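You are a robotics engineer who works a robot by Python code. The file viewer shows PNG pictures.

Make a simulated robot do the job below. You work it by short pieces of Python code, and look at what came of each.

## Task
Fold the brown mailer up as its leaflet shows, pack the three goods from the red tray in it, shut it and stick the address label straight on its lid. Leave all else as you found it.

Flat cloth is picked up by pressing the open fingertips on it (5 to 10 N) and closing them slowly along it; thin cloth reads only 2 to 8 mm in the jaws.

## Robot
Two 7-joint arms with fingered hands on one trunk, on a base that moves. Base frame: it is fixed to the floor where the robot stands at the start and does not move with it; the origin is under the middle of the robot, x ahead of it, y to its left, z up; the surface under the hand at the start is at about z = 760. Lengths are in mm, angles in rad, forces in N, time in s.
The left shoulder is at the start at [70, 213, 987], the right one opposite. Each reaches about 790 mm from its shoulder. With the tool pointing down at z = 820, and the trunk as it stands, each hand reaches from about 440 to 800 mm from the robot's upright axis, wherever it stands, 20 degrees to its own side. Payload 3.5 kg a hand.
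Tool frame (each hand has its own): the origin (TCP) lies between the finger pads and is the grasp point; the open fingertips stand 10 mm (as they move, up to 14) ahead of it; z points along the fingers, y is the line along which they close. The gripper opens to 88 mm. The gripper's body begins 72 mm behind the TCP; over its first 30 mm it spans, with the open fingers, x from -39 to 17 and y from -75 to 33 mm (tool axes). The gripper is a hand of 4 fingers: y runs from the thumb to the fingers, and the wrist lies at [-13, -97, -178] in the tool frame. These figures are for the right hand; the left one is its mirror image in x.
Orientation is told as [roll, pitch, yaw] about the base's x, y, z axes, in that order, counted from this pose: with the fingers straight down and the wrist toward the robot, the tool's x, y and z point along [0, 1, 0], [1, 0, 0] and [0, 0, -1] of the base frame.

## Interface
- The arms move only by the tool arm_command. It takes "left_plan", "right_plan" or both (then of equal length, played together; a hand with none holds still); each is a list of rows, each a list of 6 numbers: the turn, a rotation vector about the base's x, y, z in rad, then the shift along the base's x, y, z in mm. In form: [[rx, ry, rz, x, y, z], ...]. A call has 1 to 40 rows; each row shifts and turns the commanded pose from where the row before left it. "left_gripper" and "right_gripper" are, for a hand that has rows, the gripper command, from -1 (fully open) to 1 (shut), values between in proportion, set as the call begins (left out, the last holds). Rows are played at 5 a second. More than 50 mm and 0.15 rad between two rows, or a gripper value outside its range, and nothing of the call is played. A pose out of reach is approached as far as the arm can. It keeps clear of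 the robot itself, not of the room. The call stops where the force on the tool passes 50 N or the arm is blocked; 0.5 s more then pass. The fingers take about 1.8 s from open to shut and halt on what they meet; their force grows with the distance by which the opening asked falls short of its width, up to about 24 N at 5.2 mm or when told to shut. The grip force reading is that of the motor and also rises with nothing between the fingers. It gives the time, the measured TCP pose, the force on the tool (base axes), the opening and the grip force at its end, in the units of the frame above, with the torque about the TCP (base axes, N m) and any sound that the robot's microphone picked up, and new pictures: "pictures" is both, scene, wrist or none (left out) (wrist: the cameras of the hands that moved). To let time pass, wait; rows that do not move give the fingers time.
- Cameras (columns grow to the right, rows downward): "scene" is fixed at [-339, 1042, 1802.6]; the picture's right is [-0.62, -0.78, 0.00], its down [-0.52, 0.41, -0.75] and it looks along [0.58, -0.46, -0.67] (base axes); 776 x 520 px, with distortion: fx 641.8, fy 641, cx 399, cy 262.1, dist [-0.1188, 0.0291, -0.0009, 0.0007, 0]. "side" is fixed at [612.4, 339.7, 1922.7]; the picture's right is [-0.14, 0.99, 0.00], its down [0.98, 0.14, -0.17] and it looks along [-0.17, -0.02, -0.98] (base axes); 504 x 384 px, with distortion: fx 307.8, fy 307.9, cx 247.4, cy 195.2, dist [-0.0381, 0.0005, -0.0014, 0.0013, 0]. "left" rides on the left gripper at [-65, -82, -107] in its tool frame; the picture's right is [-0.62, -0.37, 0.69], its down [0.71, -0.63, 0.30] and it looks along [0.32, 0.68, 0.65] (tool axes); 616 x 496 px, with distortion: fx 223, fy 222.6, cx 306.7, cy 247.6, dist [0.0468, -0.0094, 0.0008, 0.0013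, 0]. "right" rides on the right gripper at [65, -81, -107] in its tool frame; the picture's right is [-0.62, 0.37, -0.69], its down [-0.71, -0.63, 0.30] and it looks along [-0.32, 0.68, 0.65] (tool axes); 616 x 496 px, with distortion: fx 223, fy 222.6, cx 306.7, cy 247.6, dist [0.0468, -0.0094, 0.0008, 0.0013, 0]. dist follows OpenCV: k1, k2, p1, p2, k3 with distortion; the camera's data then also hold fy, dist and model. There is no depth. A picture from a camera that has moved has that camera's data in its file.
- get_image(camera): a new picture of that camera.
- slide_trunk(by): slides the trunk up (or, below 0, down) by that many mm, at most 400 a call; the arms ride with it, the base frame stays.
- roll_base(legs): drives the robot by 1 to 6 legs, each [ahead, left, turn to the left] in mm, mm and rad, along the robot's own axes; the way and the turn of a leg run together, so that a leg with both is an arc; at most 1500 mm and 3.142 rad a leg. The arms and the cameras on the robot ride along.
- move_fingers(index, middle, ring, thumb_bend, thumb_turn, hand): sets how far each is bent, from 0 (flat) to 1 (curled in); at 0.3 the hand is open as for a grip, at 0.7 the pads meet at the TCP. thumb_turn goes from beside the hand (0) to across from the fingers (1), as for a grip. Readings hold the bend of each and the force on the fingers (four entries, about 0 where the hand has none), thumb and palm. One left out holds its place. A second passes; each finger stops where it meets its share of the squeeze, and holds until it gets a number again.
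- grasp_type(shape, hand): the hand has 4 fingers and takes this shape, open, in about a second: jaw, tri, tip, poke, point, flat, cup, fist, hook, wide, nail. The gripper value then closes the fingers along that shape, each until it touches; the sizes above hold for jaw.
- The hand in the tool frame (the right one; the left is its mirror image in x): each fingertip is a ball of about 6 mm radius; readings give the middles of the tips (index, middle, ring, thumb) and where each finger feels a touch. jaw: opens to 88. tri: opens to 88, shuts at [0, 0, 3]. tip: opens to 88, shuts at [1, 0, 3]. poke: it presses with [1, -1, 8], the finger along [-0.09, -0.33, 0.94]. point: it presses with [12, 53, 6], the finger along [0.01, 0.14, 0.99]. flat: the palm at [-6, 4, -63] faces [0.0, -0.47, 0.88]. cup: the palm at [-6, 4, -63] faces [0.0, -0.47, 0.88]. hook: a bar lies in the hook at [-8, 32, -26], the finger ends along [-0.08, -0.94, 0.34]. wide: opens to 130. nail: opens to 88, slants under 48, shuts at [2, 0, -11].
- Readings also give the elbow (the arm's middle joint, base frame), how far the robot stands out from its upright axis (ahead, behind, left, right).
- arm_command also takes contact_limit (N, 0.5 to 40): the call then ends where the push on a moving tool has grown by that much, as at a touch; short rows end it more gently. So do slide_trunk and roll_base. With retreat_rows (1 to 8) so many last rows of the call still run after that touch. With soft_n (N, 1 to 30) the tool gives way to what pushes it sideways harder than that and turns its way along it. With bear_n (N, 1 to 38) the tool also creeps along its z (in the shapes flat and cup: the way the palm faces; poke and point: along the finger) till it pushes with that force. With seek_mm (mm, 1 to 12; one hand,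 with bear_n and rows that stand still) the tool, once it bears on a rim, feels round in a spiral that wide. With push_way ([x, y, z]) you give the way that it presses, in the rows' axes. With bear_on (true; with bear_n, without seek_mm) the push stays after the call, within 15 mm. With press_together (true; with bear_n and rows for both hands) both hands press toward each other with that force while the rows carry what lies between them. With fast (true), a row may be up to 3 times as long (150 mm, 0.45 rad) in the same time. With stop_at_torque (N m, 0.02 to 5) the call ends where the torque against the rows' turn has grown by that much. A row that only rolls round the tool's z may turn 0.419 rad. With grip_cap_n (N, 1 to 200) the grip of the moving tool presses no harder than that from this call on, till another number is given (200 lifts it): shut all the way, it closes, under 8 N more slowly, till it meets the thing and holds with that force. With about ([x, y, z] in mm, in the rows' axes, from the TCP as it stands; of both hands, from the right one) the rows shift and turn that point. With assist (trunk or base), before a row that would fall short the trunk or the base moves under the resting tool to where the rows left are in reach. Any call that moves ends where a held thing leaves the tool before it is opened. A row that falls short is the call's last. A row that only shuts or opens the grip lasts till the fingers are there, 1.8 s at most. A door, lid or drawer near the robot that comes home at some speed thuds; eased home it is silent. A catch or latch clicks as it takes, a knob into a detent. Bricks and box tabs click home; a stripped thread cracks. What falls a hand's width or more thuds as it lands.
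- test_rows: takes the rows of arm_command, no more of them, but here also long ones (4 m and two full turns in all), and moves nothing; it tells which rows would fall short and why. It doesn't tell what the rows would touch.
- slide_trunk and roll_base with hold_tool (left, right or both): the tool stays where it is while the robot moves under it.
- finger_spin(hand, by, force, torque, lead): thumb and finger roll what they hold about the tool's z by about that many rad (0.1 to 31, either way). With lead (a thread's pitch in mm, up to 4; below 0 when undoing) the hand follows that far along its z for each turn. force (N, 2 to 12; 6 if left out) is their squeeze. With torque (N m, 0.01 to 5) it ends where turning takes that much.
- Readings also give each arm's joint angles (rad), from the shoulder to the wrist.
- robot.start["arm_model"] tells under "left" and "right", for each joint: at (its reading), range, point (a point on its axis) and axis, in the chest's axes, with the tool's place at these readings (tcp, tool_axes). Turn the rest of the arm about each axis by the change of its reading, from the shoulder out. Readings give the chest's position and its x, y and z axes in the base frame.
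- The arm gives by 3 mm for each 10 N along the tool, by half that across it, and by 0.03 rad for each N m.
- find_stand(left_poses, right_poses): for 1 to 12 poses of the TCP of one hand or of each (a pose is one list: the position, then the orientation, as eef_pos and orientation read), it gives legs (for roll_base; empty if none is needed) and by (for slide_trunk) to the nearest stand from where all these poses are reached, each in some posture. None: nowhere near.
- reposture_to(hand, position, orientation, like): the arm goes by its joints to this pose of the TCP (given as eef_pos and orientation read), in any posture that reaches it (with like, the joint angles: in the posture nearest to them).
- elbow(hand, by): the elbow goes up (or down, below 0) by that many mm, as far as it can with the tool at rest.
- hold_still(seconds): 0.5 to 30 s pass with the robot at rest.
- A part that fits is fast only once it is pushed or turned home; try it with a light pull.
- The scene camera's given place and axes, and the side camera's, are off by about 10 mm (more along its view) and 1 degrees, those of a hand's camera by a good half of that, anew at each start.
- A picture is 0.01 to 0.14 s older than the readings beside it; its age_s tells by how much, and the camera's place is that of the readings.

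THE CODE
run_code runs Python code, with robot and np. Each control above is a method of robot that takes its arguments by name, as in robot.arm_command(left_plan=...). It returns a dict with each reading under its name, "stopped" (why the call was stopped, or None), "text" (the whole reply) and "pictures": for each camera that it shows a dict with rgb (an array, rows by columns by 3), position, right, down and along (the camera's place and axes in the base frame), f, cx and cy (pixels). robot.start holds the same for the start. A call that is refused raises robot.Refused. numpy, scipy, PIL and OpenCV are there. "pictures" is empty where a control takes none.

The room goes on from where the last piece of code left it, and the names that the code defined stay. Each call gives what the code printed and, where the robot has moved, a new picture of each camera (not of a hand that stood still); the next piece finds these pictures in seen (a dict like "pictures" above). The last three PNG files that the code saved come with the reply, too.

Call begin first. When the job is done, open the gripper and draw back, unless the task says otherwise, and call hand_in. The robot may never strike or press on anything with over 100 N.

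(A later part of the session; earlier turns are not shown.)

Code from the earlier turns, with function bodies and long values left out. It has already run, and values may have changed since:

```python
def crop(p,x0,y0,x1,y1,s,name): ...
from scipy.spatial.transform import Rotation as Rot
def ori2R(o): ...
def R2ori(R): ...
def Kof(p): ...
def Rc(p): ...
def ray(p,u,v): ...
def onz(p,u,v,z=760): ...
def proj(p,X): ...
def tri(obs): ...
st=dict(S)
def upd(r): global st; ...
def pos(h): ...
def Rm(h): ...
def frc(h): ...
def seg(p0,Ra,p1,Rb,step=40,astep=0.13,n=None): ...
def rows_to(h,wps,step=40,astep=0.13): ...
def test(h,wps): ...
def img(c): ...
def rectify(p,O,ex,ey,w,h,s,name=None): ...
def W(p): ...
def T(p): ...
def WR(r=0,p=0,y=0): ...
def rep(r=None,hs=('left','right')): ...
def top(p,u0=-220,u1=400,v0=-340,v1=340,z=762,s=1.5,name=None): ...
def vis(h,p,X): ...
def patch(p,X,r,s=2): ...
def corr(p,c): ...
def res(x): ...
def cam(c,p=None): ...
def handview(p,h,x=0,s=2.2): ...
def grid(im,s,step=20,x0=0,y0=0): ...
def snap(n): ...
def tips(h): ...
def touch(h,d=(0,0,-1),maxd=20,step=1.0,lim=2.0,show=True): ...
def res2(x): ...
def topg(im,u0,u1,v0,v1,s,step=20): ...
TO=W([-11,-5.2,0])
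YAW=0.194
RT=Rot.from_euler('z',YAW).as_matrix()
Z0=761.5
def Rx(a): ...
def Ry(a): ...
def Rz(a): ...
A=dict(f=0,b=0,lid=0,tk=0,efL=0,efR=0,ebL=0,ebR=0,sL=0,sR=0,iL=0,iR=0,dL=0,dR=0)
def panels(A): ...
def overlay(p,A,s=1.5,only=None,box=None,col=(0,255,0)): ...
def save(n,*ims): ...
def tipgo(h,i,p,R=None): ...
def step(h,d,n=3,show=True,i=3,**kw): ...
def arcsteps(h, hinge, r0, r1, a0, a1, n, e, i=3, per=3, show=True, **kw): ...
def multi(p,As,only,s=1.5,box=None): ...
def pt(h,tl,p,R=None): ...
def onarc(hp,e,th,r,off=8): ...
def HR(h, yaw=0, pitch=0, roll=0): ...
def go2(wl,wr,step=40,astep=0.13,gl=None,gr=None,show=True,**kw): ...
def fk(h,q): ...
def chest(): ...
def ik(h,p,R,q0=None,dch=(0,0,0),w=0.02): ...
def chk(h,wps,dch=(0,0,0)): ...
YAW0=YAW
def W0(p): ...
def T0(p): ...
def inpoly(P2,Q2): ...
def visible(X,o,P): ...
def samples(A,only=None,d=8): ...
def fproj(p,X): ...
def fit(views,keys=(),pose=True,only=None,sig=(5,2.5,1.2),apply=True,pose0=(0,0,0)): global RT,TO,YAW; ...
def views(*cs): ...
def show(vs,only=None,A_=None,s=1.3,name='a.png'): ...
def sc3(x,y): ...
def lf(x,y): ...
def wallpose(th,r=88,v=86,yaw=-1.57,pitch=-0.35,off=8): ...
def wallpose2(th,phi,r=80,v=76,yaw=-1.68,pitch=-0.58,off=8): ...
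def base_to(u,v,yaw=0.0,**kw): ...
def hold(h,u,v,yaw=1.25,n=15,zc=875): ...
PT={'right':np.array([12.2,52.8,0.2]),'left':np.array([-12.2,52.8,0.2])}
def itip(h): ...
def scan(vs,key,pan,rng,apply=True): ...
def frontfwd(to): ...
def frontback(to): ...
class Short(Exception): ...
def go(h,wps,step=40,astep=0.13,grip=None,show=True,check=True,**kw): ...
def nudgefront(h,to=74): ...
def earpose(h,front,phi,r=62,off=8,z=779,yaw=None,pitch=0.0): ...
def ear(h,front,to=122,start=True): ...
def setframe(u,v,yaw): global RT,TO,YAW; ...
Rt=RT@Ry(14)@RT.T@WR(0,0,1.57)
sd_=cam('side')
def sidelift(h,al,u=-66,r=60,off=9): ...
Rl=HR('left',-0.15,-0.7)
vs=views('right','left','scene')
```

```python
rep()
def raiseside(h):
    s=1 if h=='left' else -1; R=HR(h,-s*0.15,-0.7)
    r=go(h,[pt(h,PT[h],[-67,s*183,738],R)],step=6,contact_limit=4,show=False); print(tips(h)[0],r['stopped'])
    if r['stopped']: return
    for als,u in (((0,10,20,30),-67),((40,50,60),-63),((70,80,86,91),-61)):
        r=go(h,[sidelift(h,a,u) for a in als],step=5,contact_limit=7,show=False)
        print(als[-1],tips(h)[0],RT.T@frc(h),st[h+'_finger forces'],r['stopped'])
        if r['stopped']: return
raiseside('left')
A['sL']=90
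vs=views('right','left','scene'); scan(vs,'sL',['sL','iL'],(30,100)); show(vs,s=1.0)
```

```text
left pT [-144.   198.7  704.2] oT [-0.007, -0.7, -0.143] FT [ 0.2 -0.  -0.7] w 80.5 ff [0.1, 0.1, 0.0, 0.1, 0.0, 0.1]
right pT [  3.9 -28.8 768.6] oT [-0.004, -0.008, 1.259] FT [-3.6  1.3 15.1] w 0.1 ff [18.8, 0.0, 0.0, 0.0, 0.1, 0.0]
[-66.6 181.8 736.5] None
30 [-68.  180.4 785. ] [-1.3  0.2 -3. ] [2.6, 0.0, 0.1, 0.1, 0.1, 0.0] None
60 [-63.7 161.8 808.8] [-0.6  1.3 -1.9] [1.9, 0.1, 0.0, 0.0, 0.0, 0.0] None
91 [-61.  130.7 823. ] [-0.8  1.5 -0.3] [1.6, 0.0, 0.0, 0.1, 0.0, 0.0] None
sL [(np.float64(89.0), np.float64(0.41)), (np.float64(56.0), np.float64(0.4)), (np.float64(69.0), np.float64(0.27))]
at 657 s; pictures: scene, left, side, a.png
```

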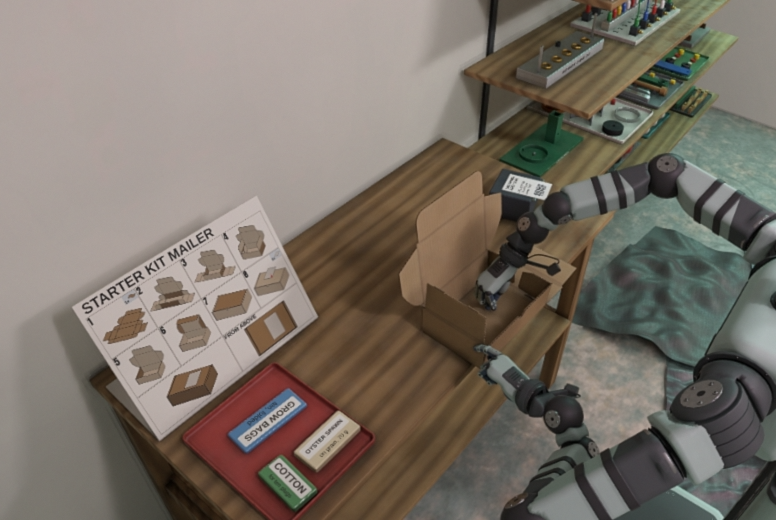

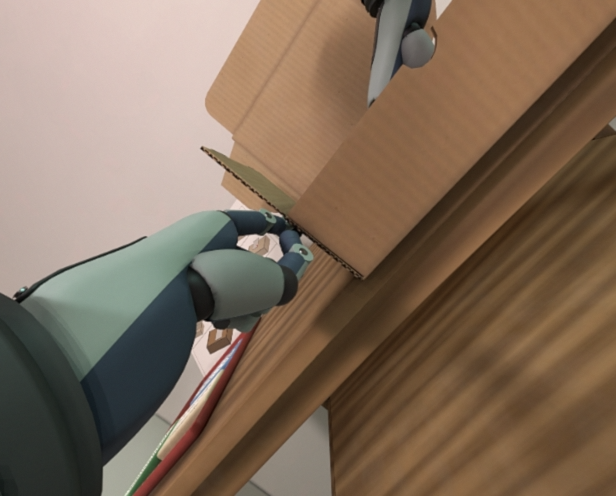

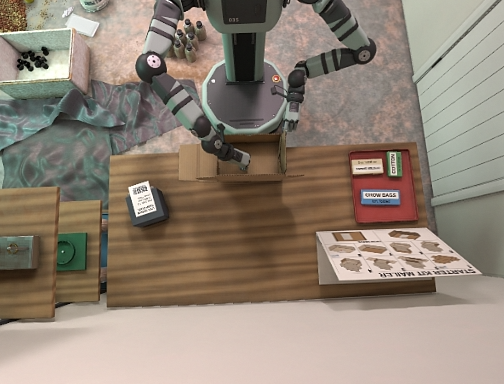

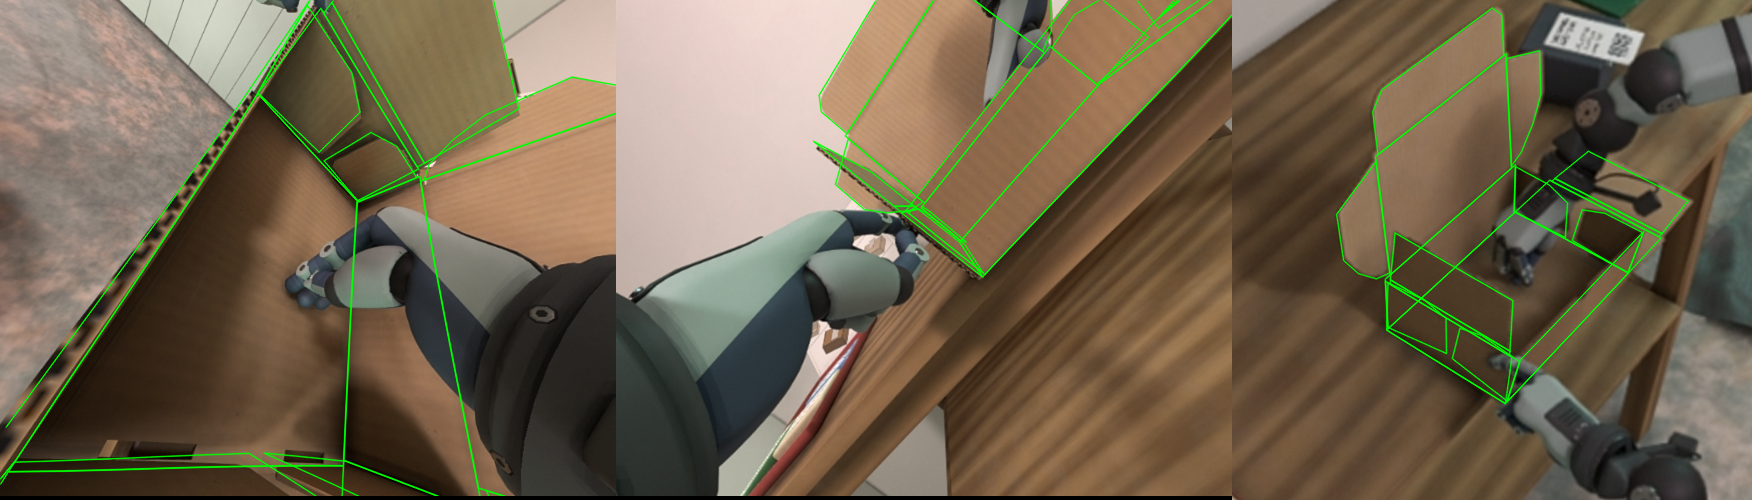

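```python
step('left',[0,-4,0],3,i=0); upd(robot.hold_still(seconds=1.5)); print(st['left_finger forces'])
go('left',[sidelift('left',a,-63) for a in (80,68,56,45)]+[pt('left',PT['left'],[-110,185,805],HR('left',-0.15,-0.7))],step=10,show=False)
go('left',[pt('left',PT['left'],[-120,170,880],HR('left',-0.2,-0.2))],step=25,show=False)
upd(robot.grasp_type(shape='jaw',hand='left'))
vs=views('right','left','scene'); scan(vs,'sL',['sL','iL'],(30,85))
for k in range(4):
    r=upd(robot.arm_command(right_plan=[[0,0,0,*(RT@[0,-2.5,0])]]*2)); print(T(pos('right')),RT.T@frc('right'),st['right_finger forces'])
go('right',[(pos('right')+[0,0,15],None)],step=8,show=False)
show(vs,s=1.0)
```

```text
[-59.7 128.4 822.3] F [-0.5  3.4  2. ] [3.7, 0.0, 0.0, 0.1, 0.0, 0.0] [[-16.1, 55.1, 1.9], None, None, None] 
[4.7, 0.0, 0.1, 0.1, 0.0, 0.0]
Traceback (most recent call last):
  File "code63", line 4, in <module>
    go('left',[pt('left',PT['left'],[-120,170,880],HR('left',-0.2,-0.2))],step=25,show=False)
    ~~^^^^^^^^^^^^^^^^^^^^^^^^^^^^^^^^^^^^^^^^^^^^^^^^^^^^^^^^^^^^^^^^^^^^^^^^^^^^^^^^^^^^^^^
  File "code51", line 7, in go
    if 'every row is in reach' not in t: raise Short(t.split('\n')[0])
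                                         ^^^^^^^^^^^^^^^^^^^^^^^^^^^^^
Short: left hand would fall short: row 1, 2 (row 1: joint 4 at its end (1 is at the shoulder); short by 17.0 mm and 0.087 rad; the last pose is in reach with the trunk moved by 100.0 mm; with assist the robot looks for a place from which the rows are in reach)
at 665 s; pictures: scene, left, side
```

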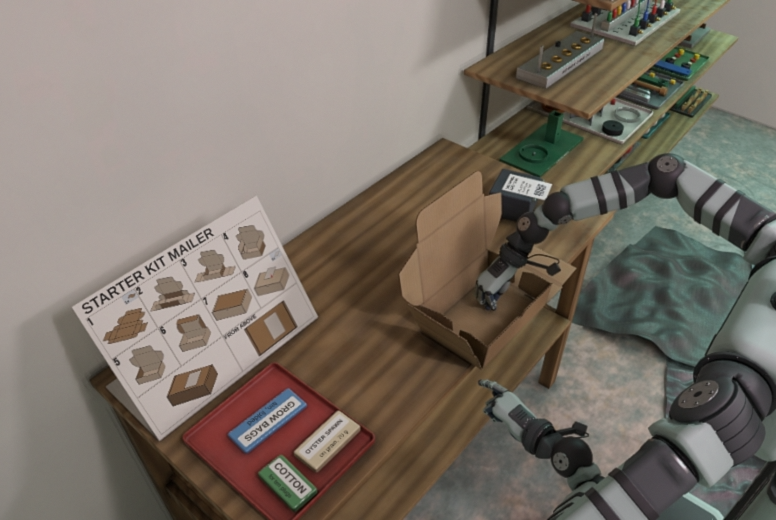

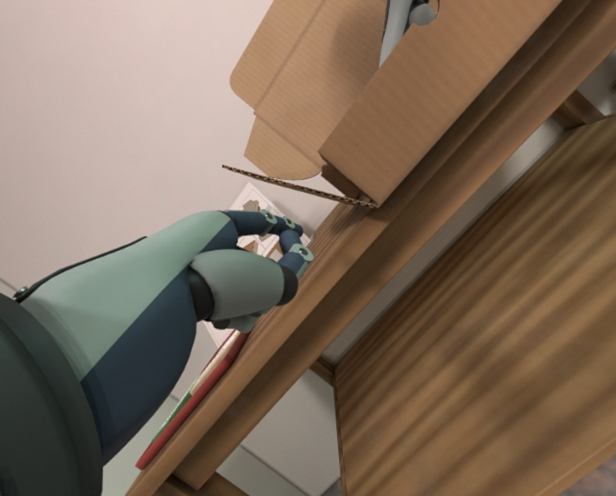

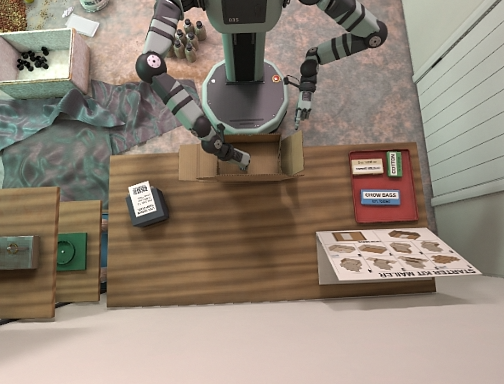

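```python
go('left',[pt('left',PT['left'],[-115,225,815],HR('left',-0.85,-0.3)),pt('left',PT['left'],[-105,200,930],HR('left',-0.85,0.1)),(W([-40,90,930]),WR(0,0.1,-0.3))],step=30,show=False)
upd(robot.grasp_type(shape='jaw',hand='left'))
vs=views('right','left','scene'); scan(vs,'sL',['sL','iL'],(30,85))
for k in range(4):
    r=upd(robot.arm_command(right_plan=[[0,0,0,*(RT@[0,-2.5,0])]]*2)); print(T(pos('right')),RT.T@frc('right'),st['right_finger forces'])
go('right',[(pos('right')+[0,0,15],None)],step=8,show=False)
show(vs,s=1.0)
```

```text
sL [(np.float64(67.0), np.float64(0.37)), (np.float64(56.0), np.float64(0.35)), (np.float64(49.0), np.float64(0.32))]
[  4.5 -29.7 771.9] [ 0.7  6.2 14.8] [19.4, 0.0, 0.1, 0.0, 0.1, 0.1]
[  4.4 -35.8 772.9] [-1.1  3.5 15.4] [21.0, 0.0, 0.0, 0.0, 0.1, 0.1]
[  5.4 -42.8 770.1] [ 2.2  2.  16.4] [19.1, 0.0, 0.0, 0.0, 0.0, 0.0]
[  3.6 -44.7 770.7] [ 0.4  5.  15.2] [19.1, 0.0, 0.0, 0.1, 0.0, 0.0]
at 680 s; pictures: scene, right, left, side, a.png
```

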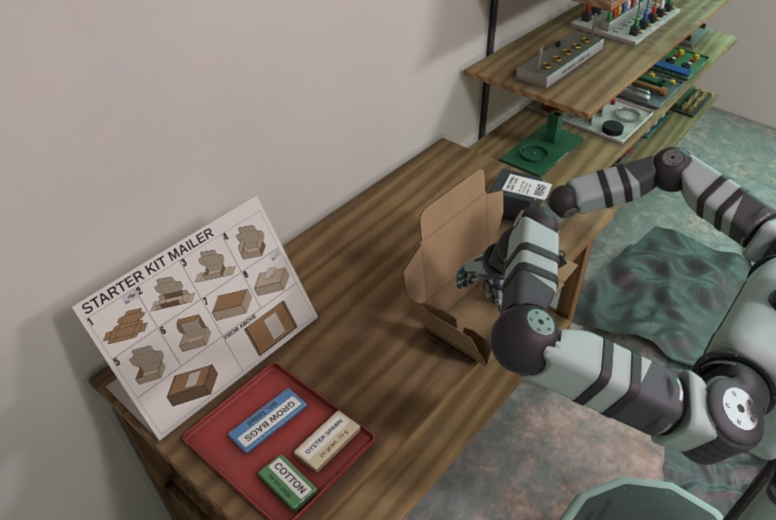

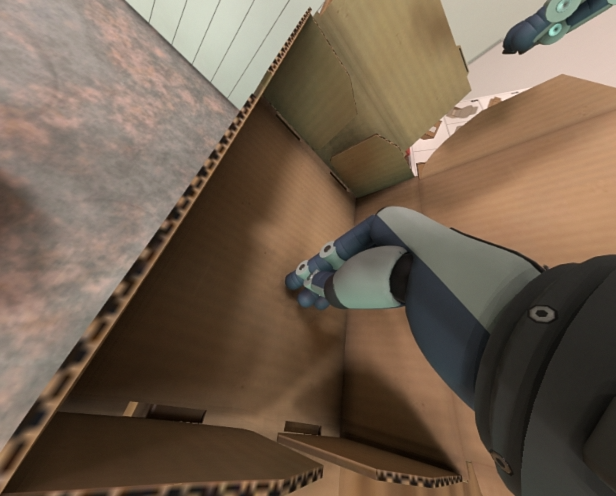

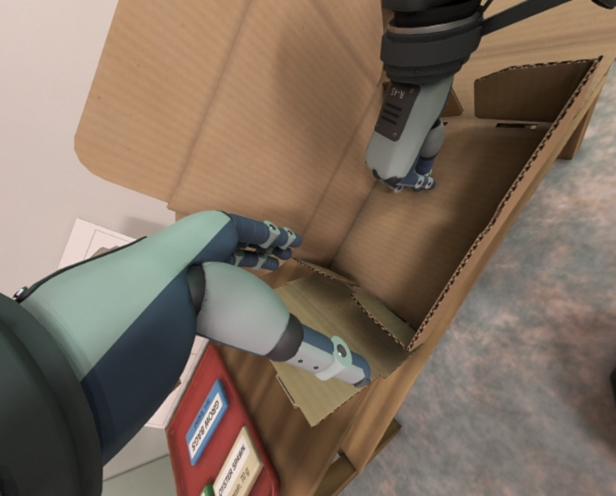

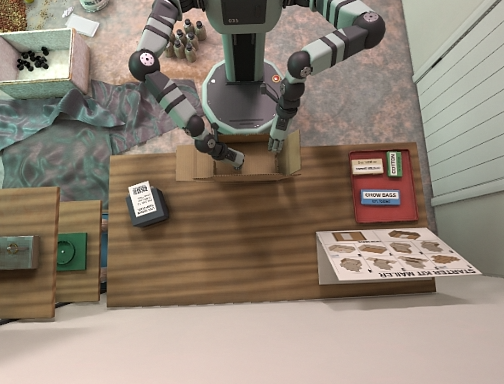

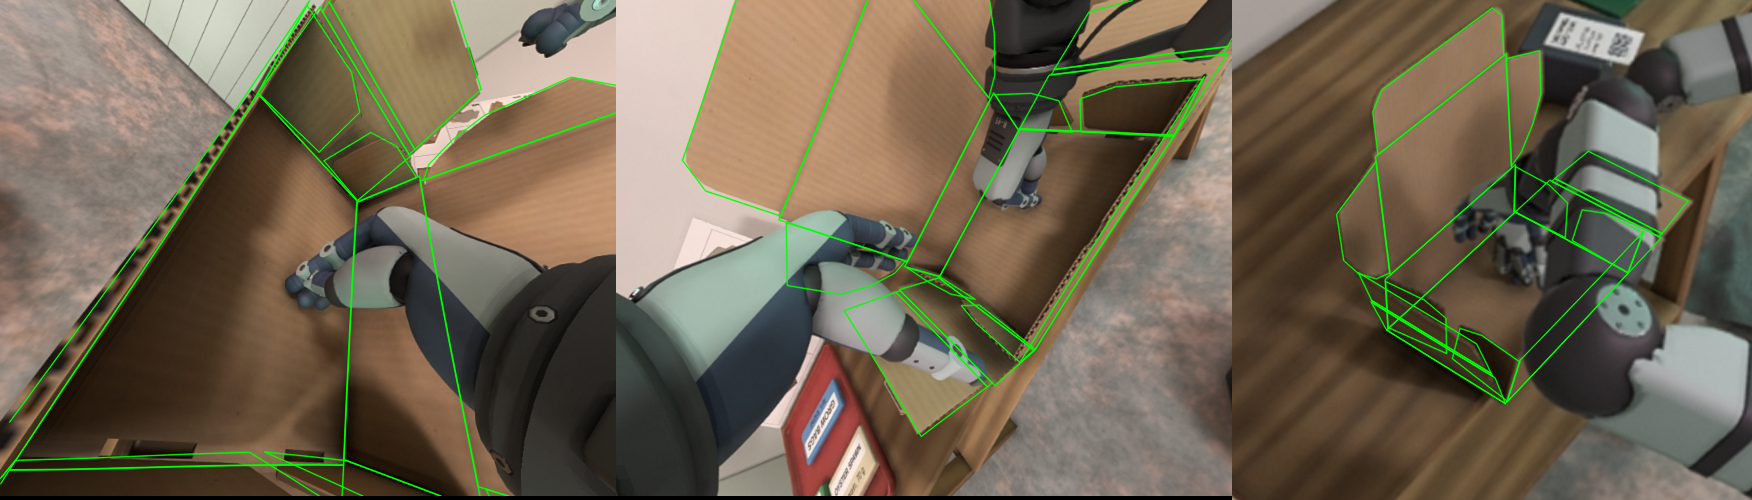

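```python
go('right',[(pos('right')+[0,0,100],None),(W([-40,-215,890]),HR('right',1.0,0.05))],step=25,show=False)
upd(robot.grasp_type(shape='point',hand='right'))
vs=views('right','left','scene'); fit(vs,['sL'],pose0=(0,-11,0))
hold('left',15,45,yaw=0.25,zc=900)
go('right',[pt('right',PT['right'],[-115,-225,860],HR('right',0.85,-0.1)),pt('right',PT['right'],[-115,-225,815],HR('right',0.85,-0.3)),pt('right',PT['right'],[-105,-185,790],HR('right',0.15,-0.7)),pt('right',PT['right'],[-105,-183,738],HR('right',0.15,-0.7))],step=25)
vs=views('right','left','scene'); fit(vs,[],sig=(4,2.5,1.2)); show(vs,s=1.0); print(tips('right')[0])
```

```text
fit du,dv -1.0 -12.9 dyaw -0.006 {'sL': 55.5} score 0.37
box in table frame [-162.9  -15.5] -0.019
left pT [ 17.5  43.6 771.5] oT [-0.001, -0.011, -0.249] FT [-0.5  0.5 14.2] w 0.2 ff [0.0, 0.0, 0.0, 0.0, 0.0, 0.0]
right pT [-143.8 -203.2  706.3] oT [-0.008, -0.704, 0.155] FT [-0.7  0.1  0. ] w 0.1 ff [0.0, 0.1, 0.0, 0.1, 0.0, 0.0]
fit du,dv 1.8 0.4 dyaw -0.006 {} score 0.41
box in table frame [-161.1  -15.1] -0.025
[-106.3 -185.5  740.2]
at 699 s; pictures: scene, right, left, side, a.png
```

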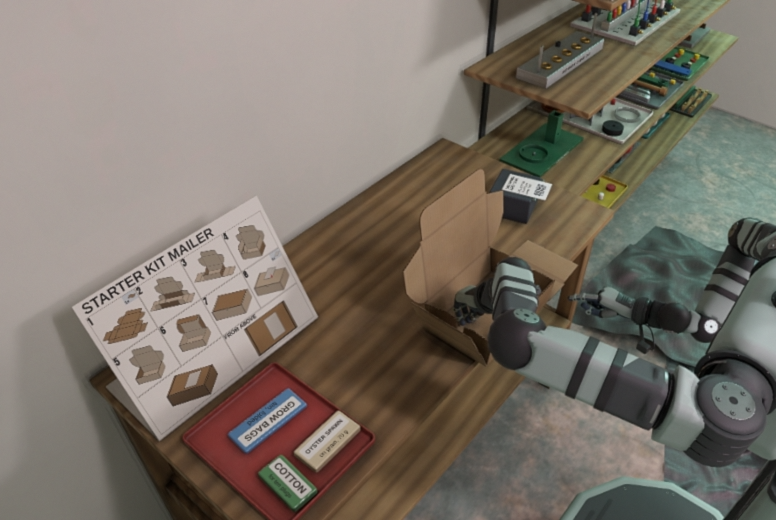

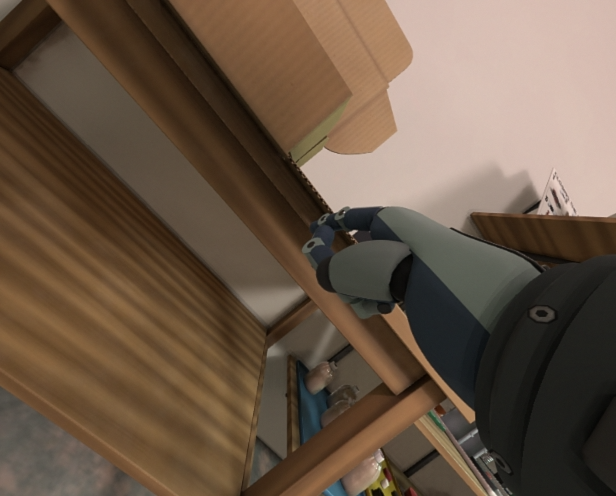

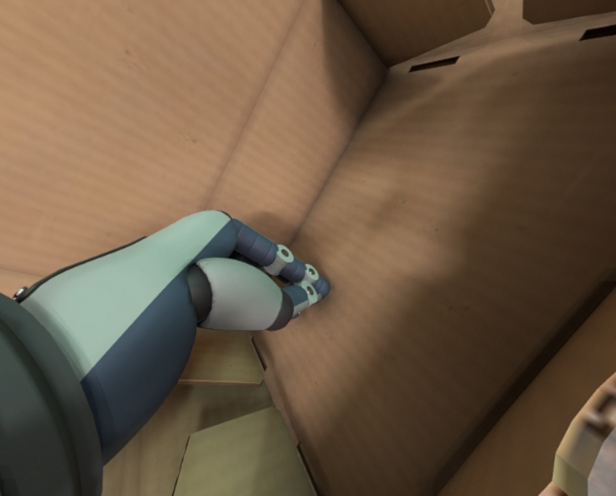

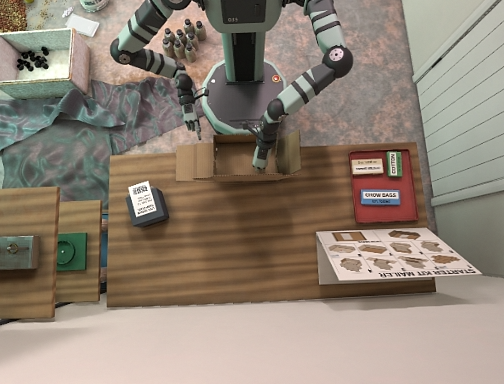

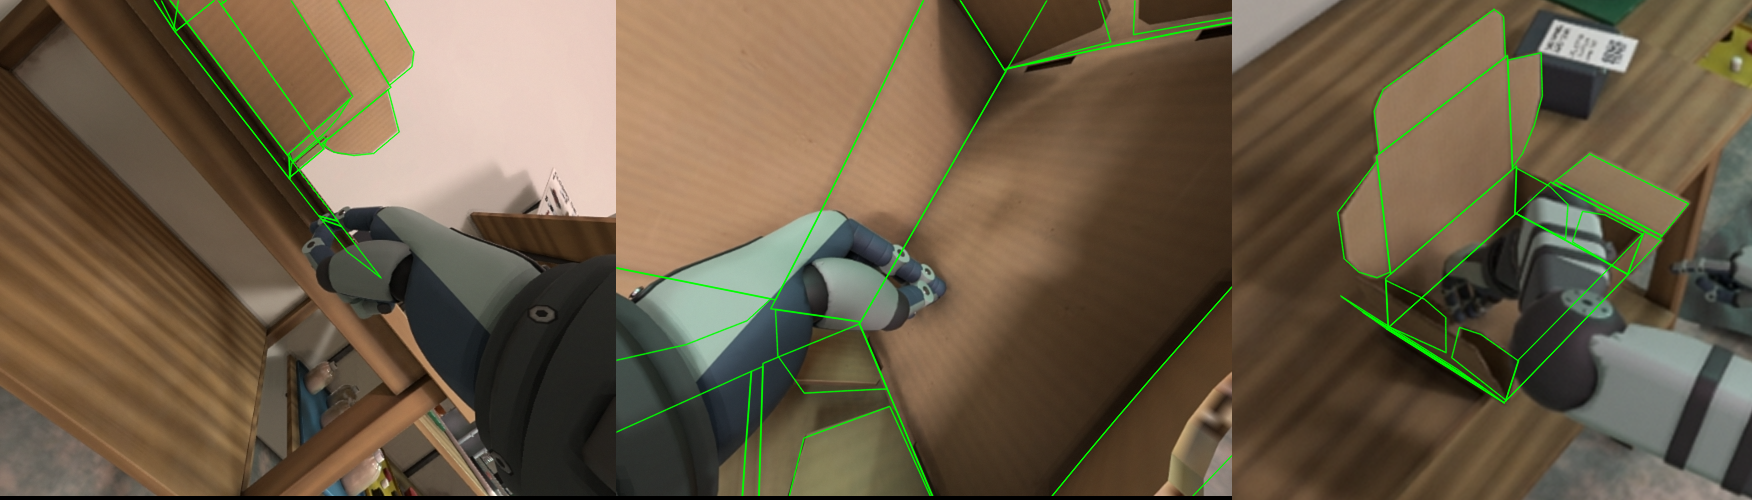

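```python
A['sL']=67
raiseside('right')
step('right',[0,4,0],3,i=0); upd(robot.hold_still(seconds=1.5))
go('right',[sidelift('right',a,-63) for a in (80,68,56,45)]+[pt('right',PT['right'],[-110,-185,805],HR('right',0.15,-0.7))],step=10,show=False)
go('right',[pt('right',PT['right'],[-115,-225,815],HR('right',0.85,-0.3)),pt('right',PT['right'],[-105,-215,930],HR('right',0.85,0.1)),(W([-60,-235,935]),WR(0,0.05,1.0))],step=30,show=False)
upd(robot.grasp_type(shape='jaw',hand='right'))
vs=views('right','left','scene'); scan(vs,'sR',['sR','iR'],(55,85)); show(vs,s=1.0)
```

```text
[ -66.3 -183.2  735.8] None
30 [ -67.  -177.8  784.9] [-1.  -0.5 -1.7] [2.4, 0.0, 0.0, 0.0, 0.1, 0.1] None
60 [ -64.1 -161.5  809.1] [ 0.2 -1.2 -0.7] [1.6, 0.0, 0.1, 0.1, 0.0, 0.1] None
91 [ -61.3 -132.3  820.3] [-0.5 -2.7 -1.1] [1.6, 0.1, 0.0, 0.0, 0.1, 0.0] None
[ -61.  -128.9  822.2] F [-0.1 -2.3 -0.6] [3.6, 0.0, 0.0, 0.1, 0.0, 0.0] [[14.8, 53.7, 2.1], None, None, None] 
sR [(np.float64(64.0), np.float64(0.5)), (np.float64(85.0), np.float64(0.27))]
at 720 s; pictures: scene, right, side, a.png
```

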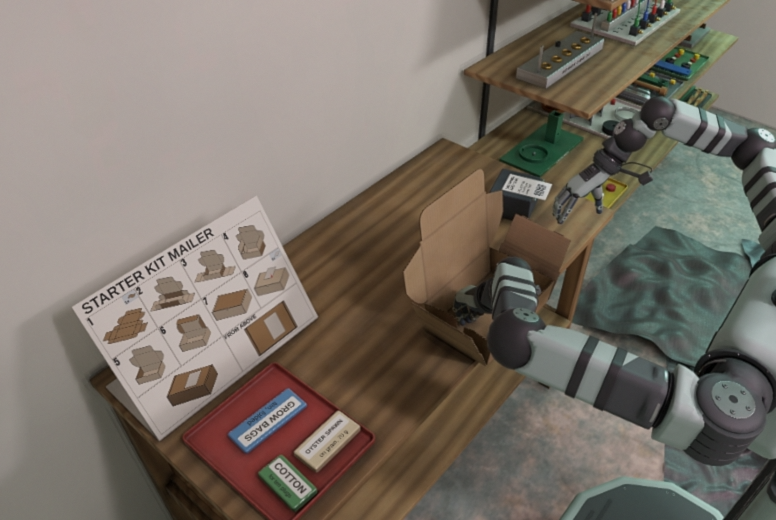

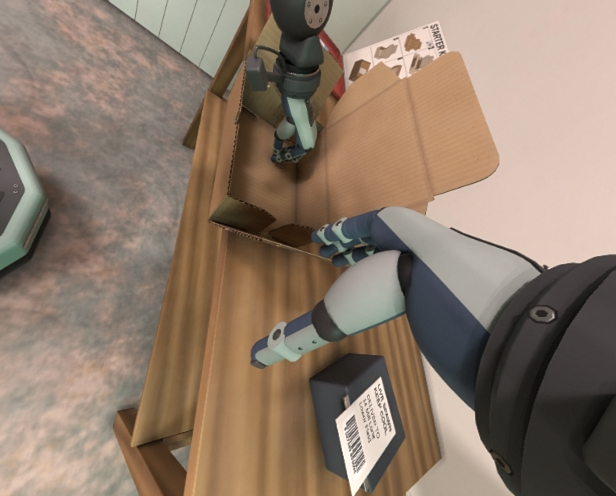

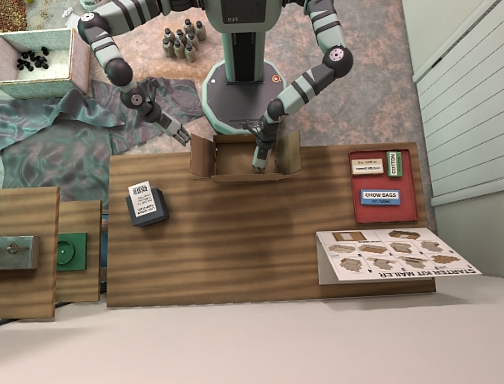

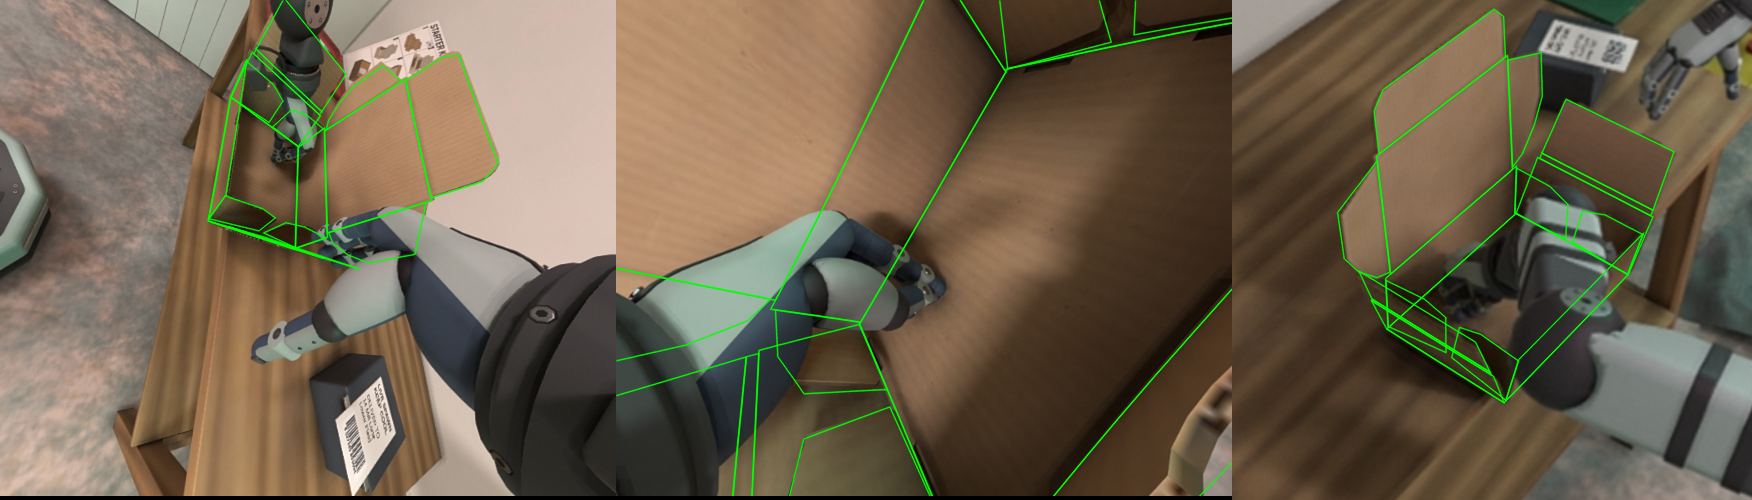

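```python
def rollP(be,rho=None,off=8):
    b=np.radians(be); rho=62-6*b if rho is None else rho
    return np.array([0,74.5])+7*np.array([-np.sin(b/2),np.cos(b/2)])+rho*np.array([-np.sin(b),np.cos(b)])+off*np.array([np.cos(b),np.sin(b)])
def rollpose(h,wh,sep,u=-8):
    s=1 if h=='left' else -1
    return (W([u,s*(122.5+wh[0]+sep/2),Z0+wh[1]+2.5]),WR(0,0,-s*1.57))
def gof(sep): return float(np.clip(1-(sep-12)/44,-1,1))
def rollinfo(h,r,tag=''):
    s=1 if h=='left' else -1; t=tips(h)
    print(tag,'mid w,h',np.array([s*t[1,1]-122.5,t[1,2]-Z0]),'thumb',np.array([s*t[3,1]-122.5,t[3,2]-Z0]),'F',RT.T@frc(h),st[h+'_finger forces'],r['stopped'] or '',[l for l in r['text'].split('\n') if any(w in l.lower() for w in('sound','click','heard'))])
def rollA(h,a0):
    SEP=84; tp=lambda a:152*np.array([np.cos(np.radians(a)),np.sin(np.radians(a))])
    go(h,[rollpose(h,tp(a0)+[28,35],SEP)],step=30,grip=gof(SEP),show=False); upd(robot.hold_still(seconds=0.8))
    r=go(h,[rollpose(h,tp(a0)+[24,-12],SEP)],step=10,contact_limit=4,show=False); rollinfo(h,r,'down')
    if r['stopped']: return r
    r=go(h,[rollpose(h,tp(a)+[9,-12],SEP) for a in np.linspace(a0,88,3)],step=6,contact_limit=5,show=False); rollinfo(h,r,'up')
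    if r['stopped']: return r
    for bs in ((10,20,30,40,50),(60,70,80,90,100)):
        r=go(h,[rollpose(h,rollP(b),SEP) for b in bs],step=6,contact_limit=7,show=False); rollinfo(h,r,bs[-1])
        if r['stopped']: return r
    return r
r=rollA('right',64)
A.update(sR=88,iR=100)
vs=views('right','left','scene'); show(vs,s=1.0)
```

```text
down mid w,h [ 90.1 124.5] thumb [176.1 125.4] F [ 0.3  0.  -0.2] [0.0, 0.0, 0.0, 0.0, 0.1, 0.1]  []
up mid w,h [ 12.8 140. ] thumb [ 98.7 140.8] F [-0.3 -0.5 -0.9] [0.0, 0.4, 0.1, 0.0, 0.0, 0.0]  []
50 mid w,h [-42.4 121.8] thumb [ 43.5 122.1] F [ 0.6 -0.6  2. ] [2.3, 0.0, 0.1, 0.1, 0.1, 0.0]  []
100 mid w,h [-58.4  78.1] thumb [26.9 78.9] F [-1.1 -1.1  2.8] [0.1, 2.5, 0.0, 0.0, 0.0, 0.0]  []
at 734 s; pictures: scene, right, side, a.png
```

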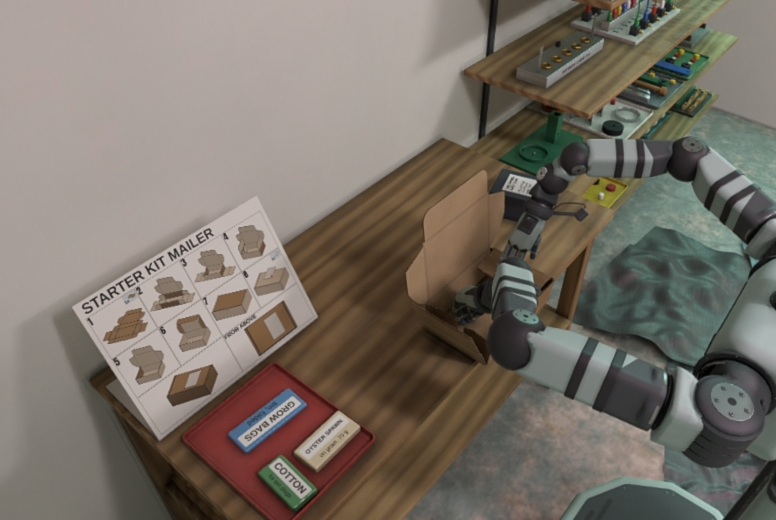

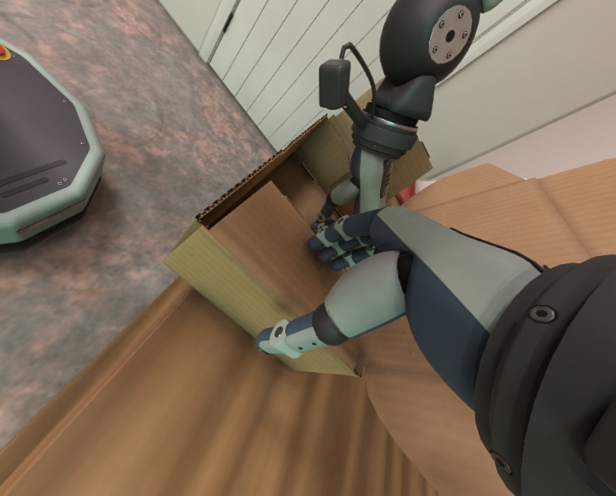

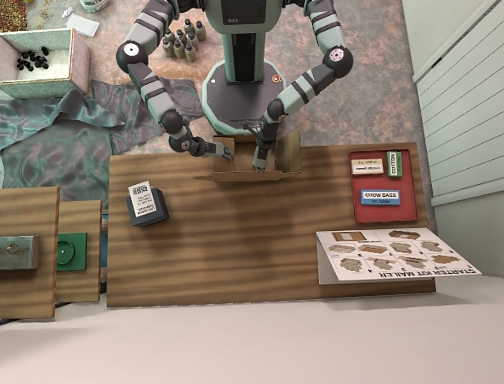

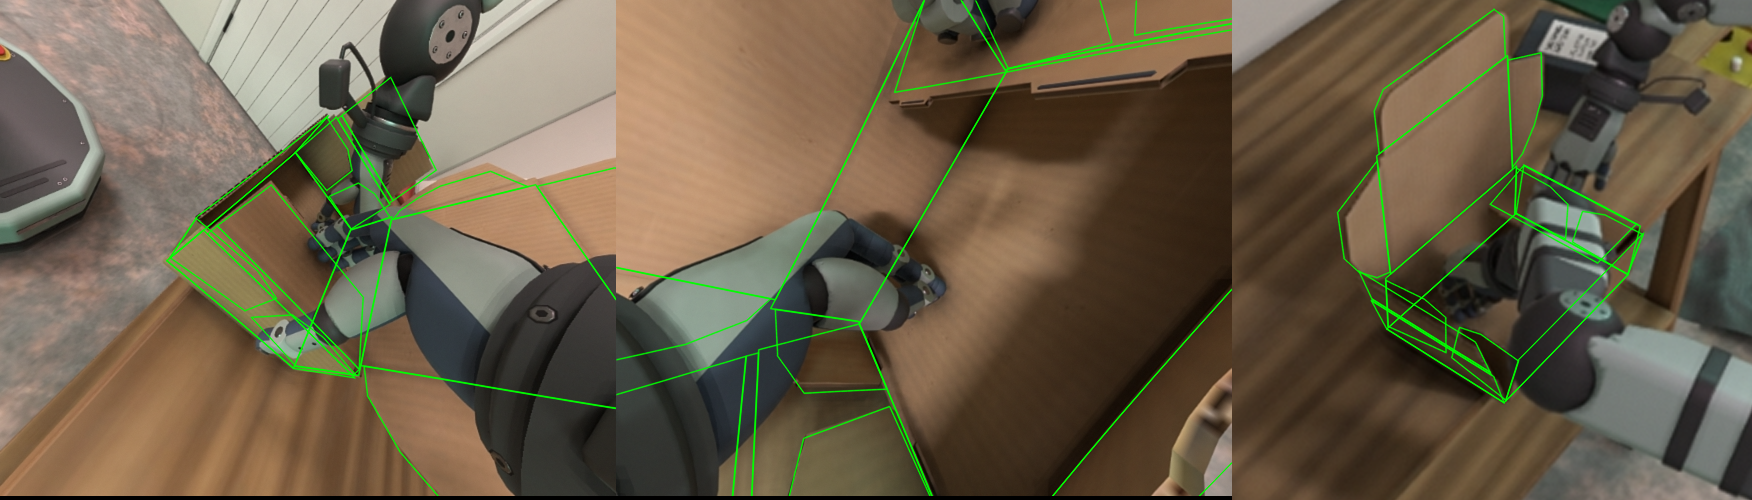

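```python
def rollC(h,seq):
    for be,sep in seq:
        r=go(h,[rollpose(h,rollP(be),sep)],step=3.5,grip=gof(sep),contact_limit=10,show=False); r2=upd(robot.hold_still(seconds=0.5)); rollinfo(h,r,(be,sep))
        if r['stopped']: break
    return r
r=rollC('right',((110,74),(120,63),(132,55),(144,48),(156,41)))
A.update(iR=156)
vs=views('right','left'); show(vs,s=1.3,only=['sR','iR','brR'])
```

```text
(110, 74) mid w,h [-59.   68.3] thumb [17.3 68.1] F [-0.2  1.6  2.7] [0.1, 2.9, 0.0, 0.0, 0.0, 0.0]  []
(120, 63) mid w,h [-50.9  60. ] thumb [13.  59.3] F [-0.4  0.4  2.4] [0.0, 1.8, 0.0, 0.1, 0.0, 0.0]  []
(132, 55) mid w,h [-47.3  50.4] thumb [ 5.8 53.1] F [ 0.3 -0.8  3.4] [0.0, 0.3, 1.7, 0.0, 0.7, 0.1]  []
(144, 48) mid w,h [-39.9  44.2] thumb [ 6.1 44.3] F [1.1 0.1 3.5] [1.0, 0.4, 1.0, 0.0, 1.1, 0.0]  []
(156, 41) mid w,h [-31.6  36.4] thumb [ 8.1 37.5] F [ 0.2 -0.3  2. ] [0.6, 0.3, 0.7, 0.1, 0.4, 0.0]  []
at 742 s; pictures: scene, right, side, a.png
```

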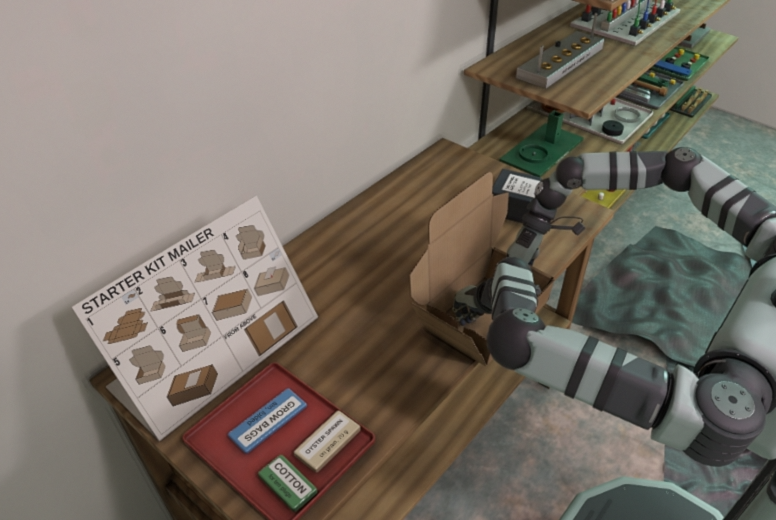

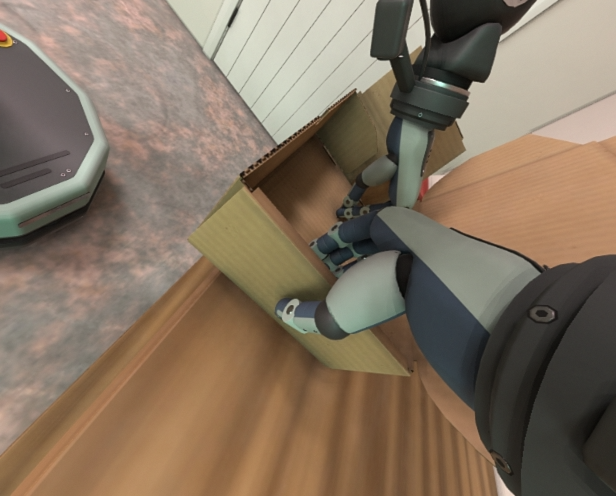

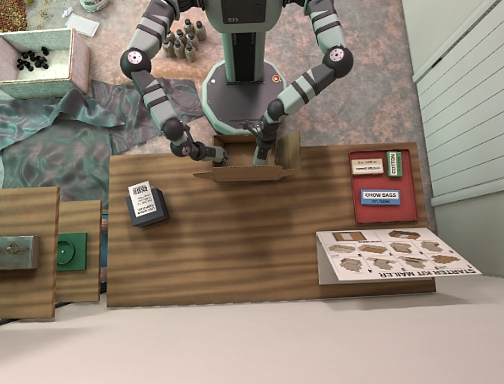

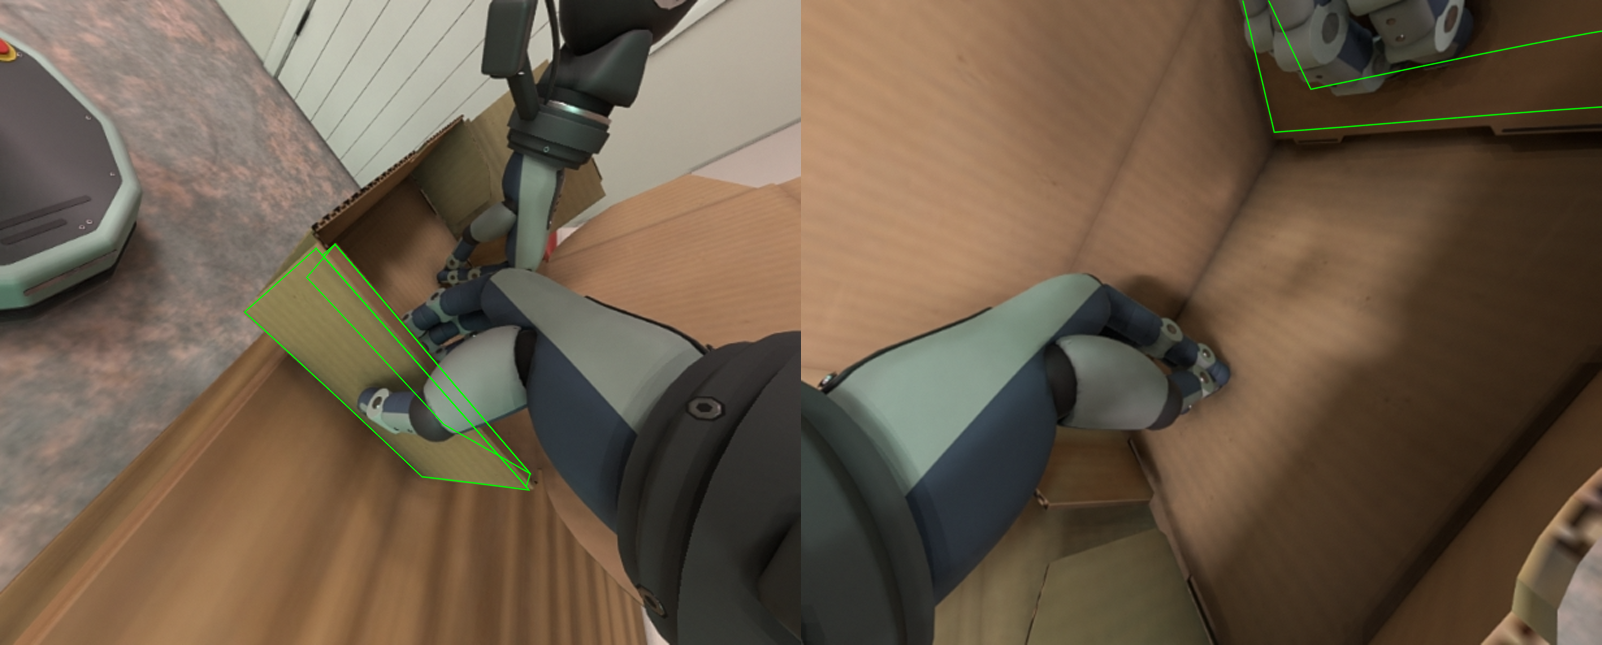

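```python
def sounds(r): return [l for l in r['text'].split('\n') if not l.startswith(('left_','right_','t:','trunk','robot x','stands','chest'))]
for be,sep in ((166,34),(174,28),(180,22),(180,16)):
    P=rollP(be)
    if sep==16: P=P+[3,0]
    r=go('right',[rollpose('right',P,sep)],step=3,grip=gof(sep),contact_limit=12,show=False); r2=upd(robot.hold_still(seconds=0.7)); rollinfo('right',r2,(be,sep)); print(sounds(r),sounds(r2))
    if r['stopped']: break
A.update(iR=180,sR=90)
vs=views('right','left'); crop(vs[1][1],300,0,616,200,4,'a.png')
```

```text
(166, 34) mid w,h [-24.4  34.5] thumb [10. 36.] F [0.5 1.2 2. ] [0.9, 0.2, 0.9, 0.0, 0.3, 0.0]  []
["right joints allow a turn about the tool's z of: [2.793, -1.047]"] []
(174, 28) mid w,h [-23.7  35.1] thumb [ 6.5 35.9] F [-1.2  3.1  7.2] [7.4, 3.6, 1.9, 0.0, 9.1, 0.1]  []
["right joints allow a turn about the tool's z of: [2.793, -1.047]"] []
(180, 22) mid w,h [-21.7  34.1] thumb [ 6.6 34.4] F [-3.5  5.2 12.4] [15.9, 9.4, 4.5, 0.0, 21.7, 0.0]  []
["right joints allow a turn about the tool's z of: [2.793, -1.047]"] []
(180, 16) mid w,h [-21.4  33.6] thumb [ 5.6 36. ] F [-1.3 10.8 14.1] [18.0, 8.7, 5.4, 0.0, 20.0, 0.1]  []
["right joints allow a turn about the tool's z of: [2.793, -1.047]"] []
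at 748 s; pictures: scene, right, side, a.png
```

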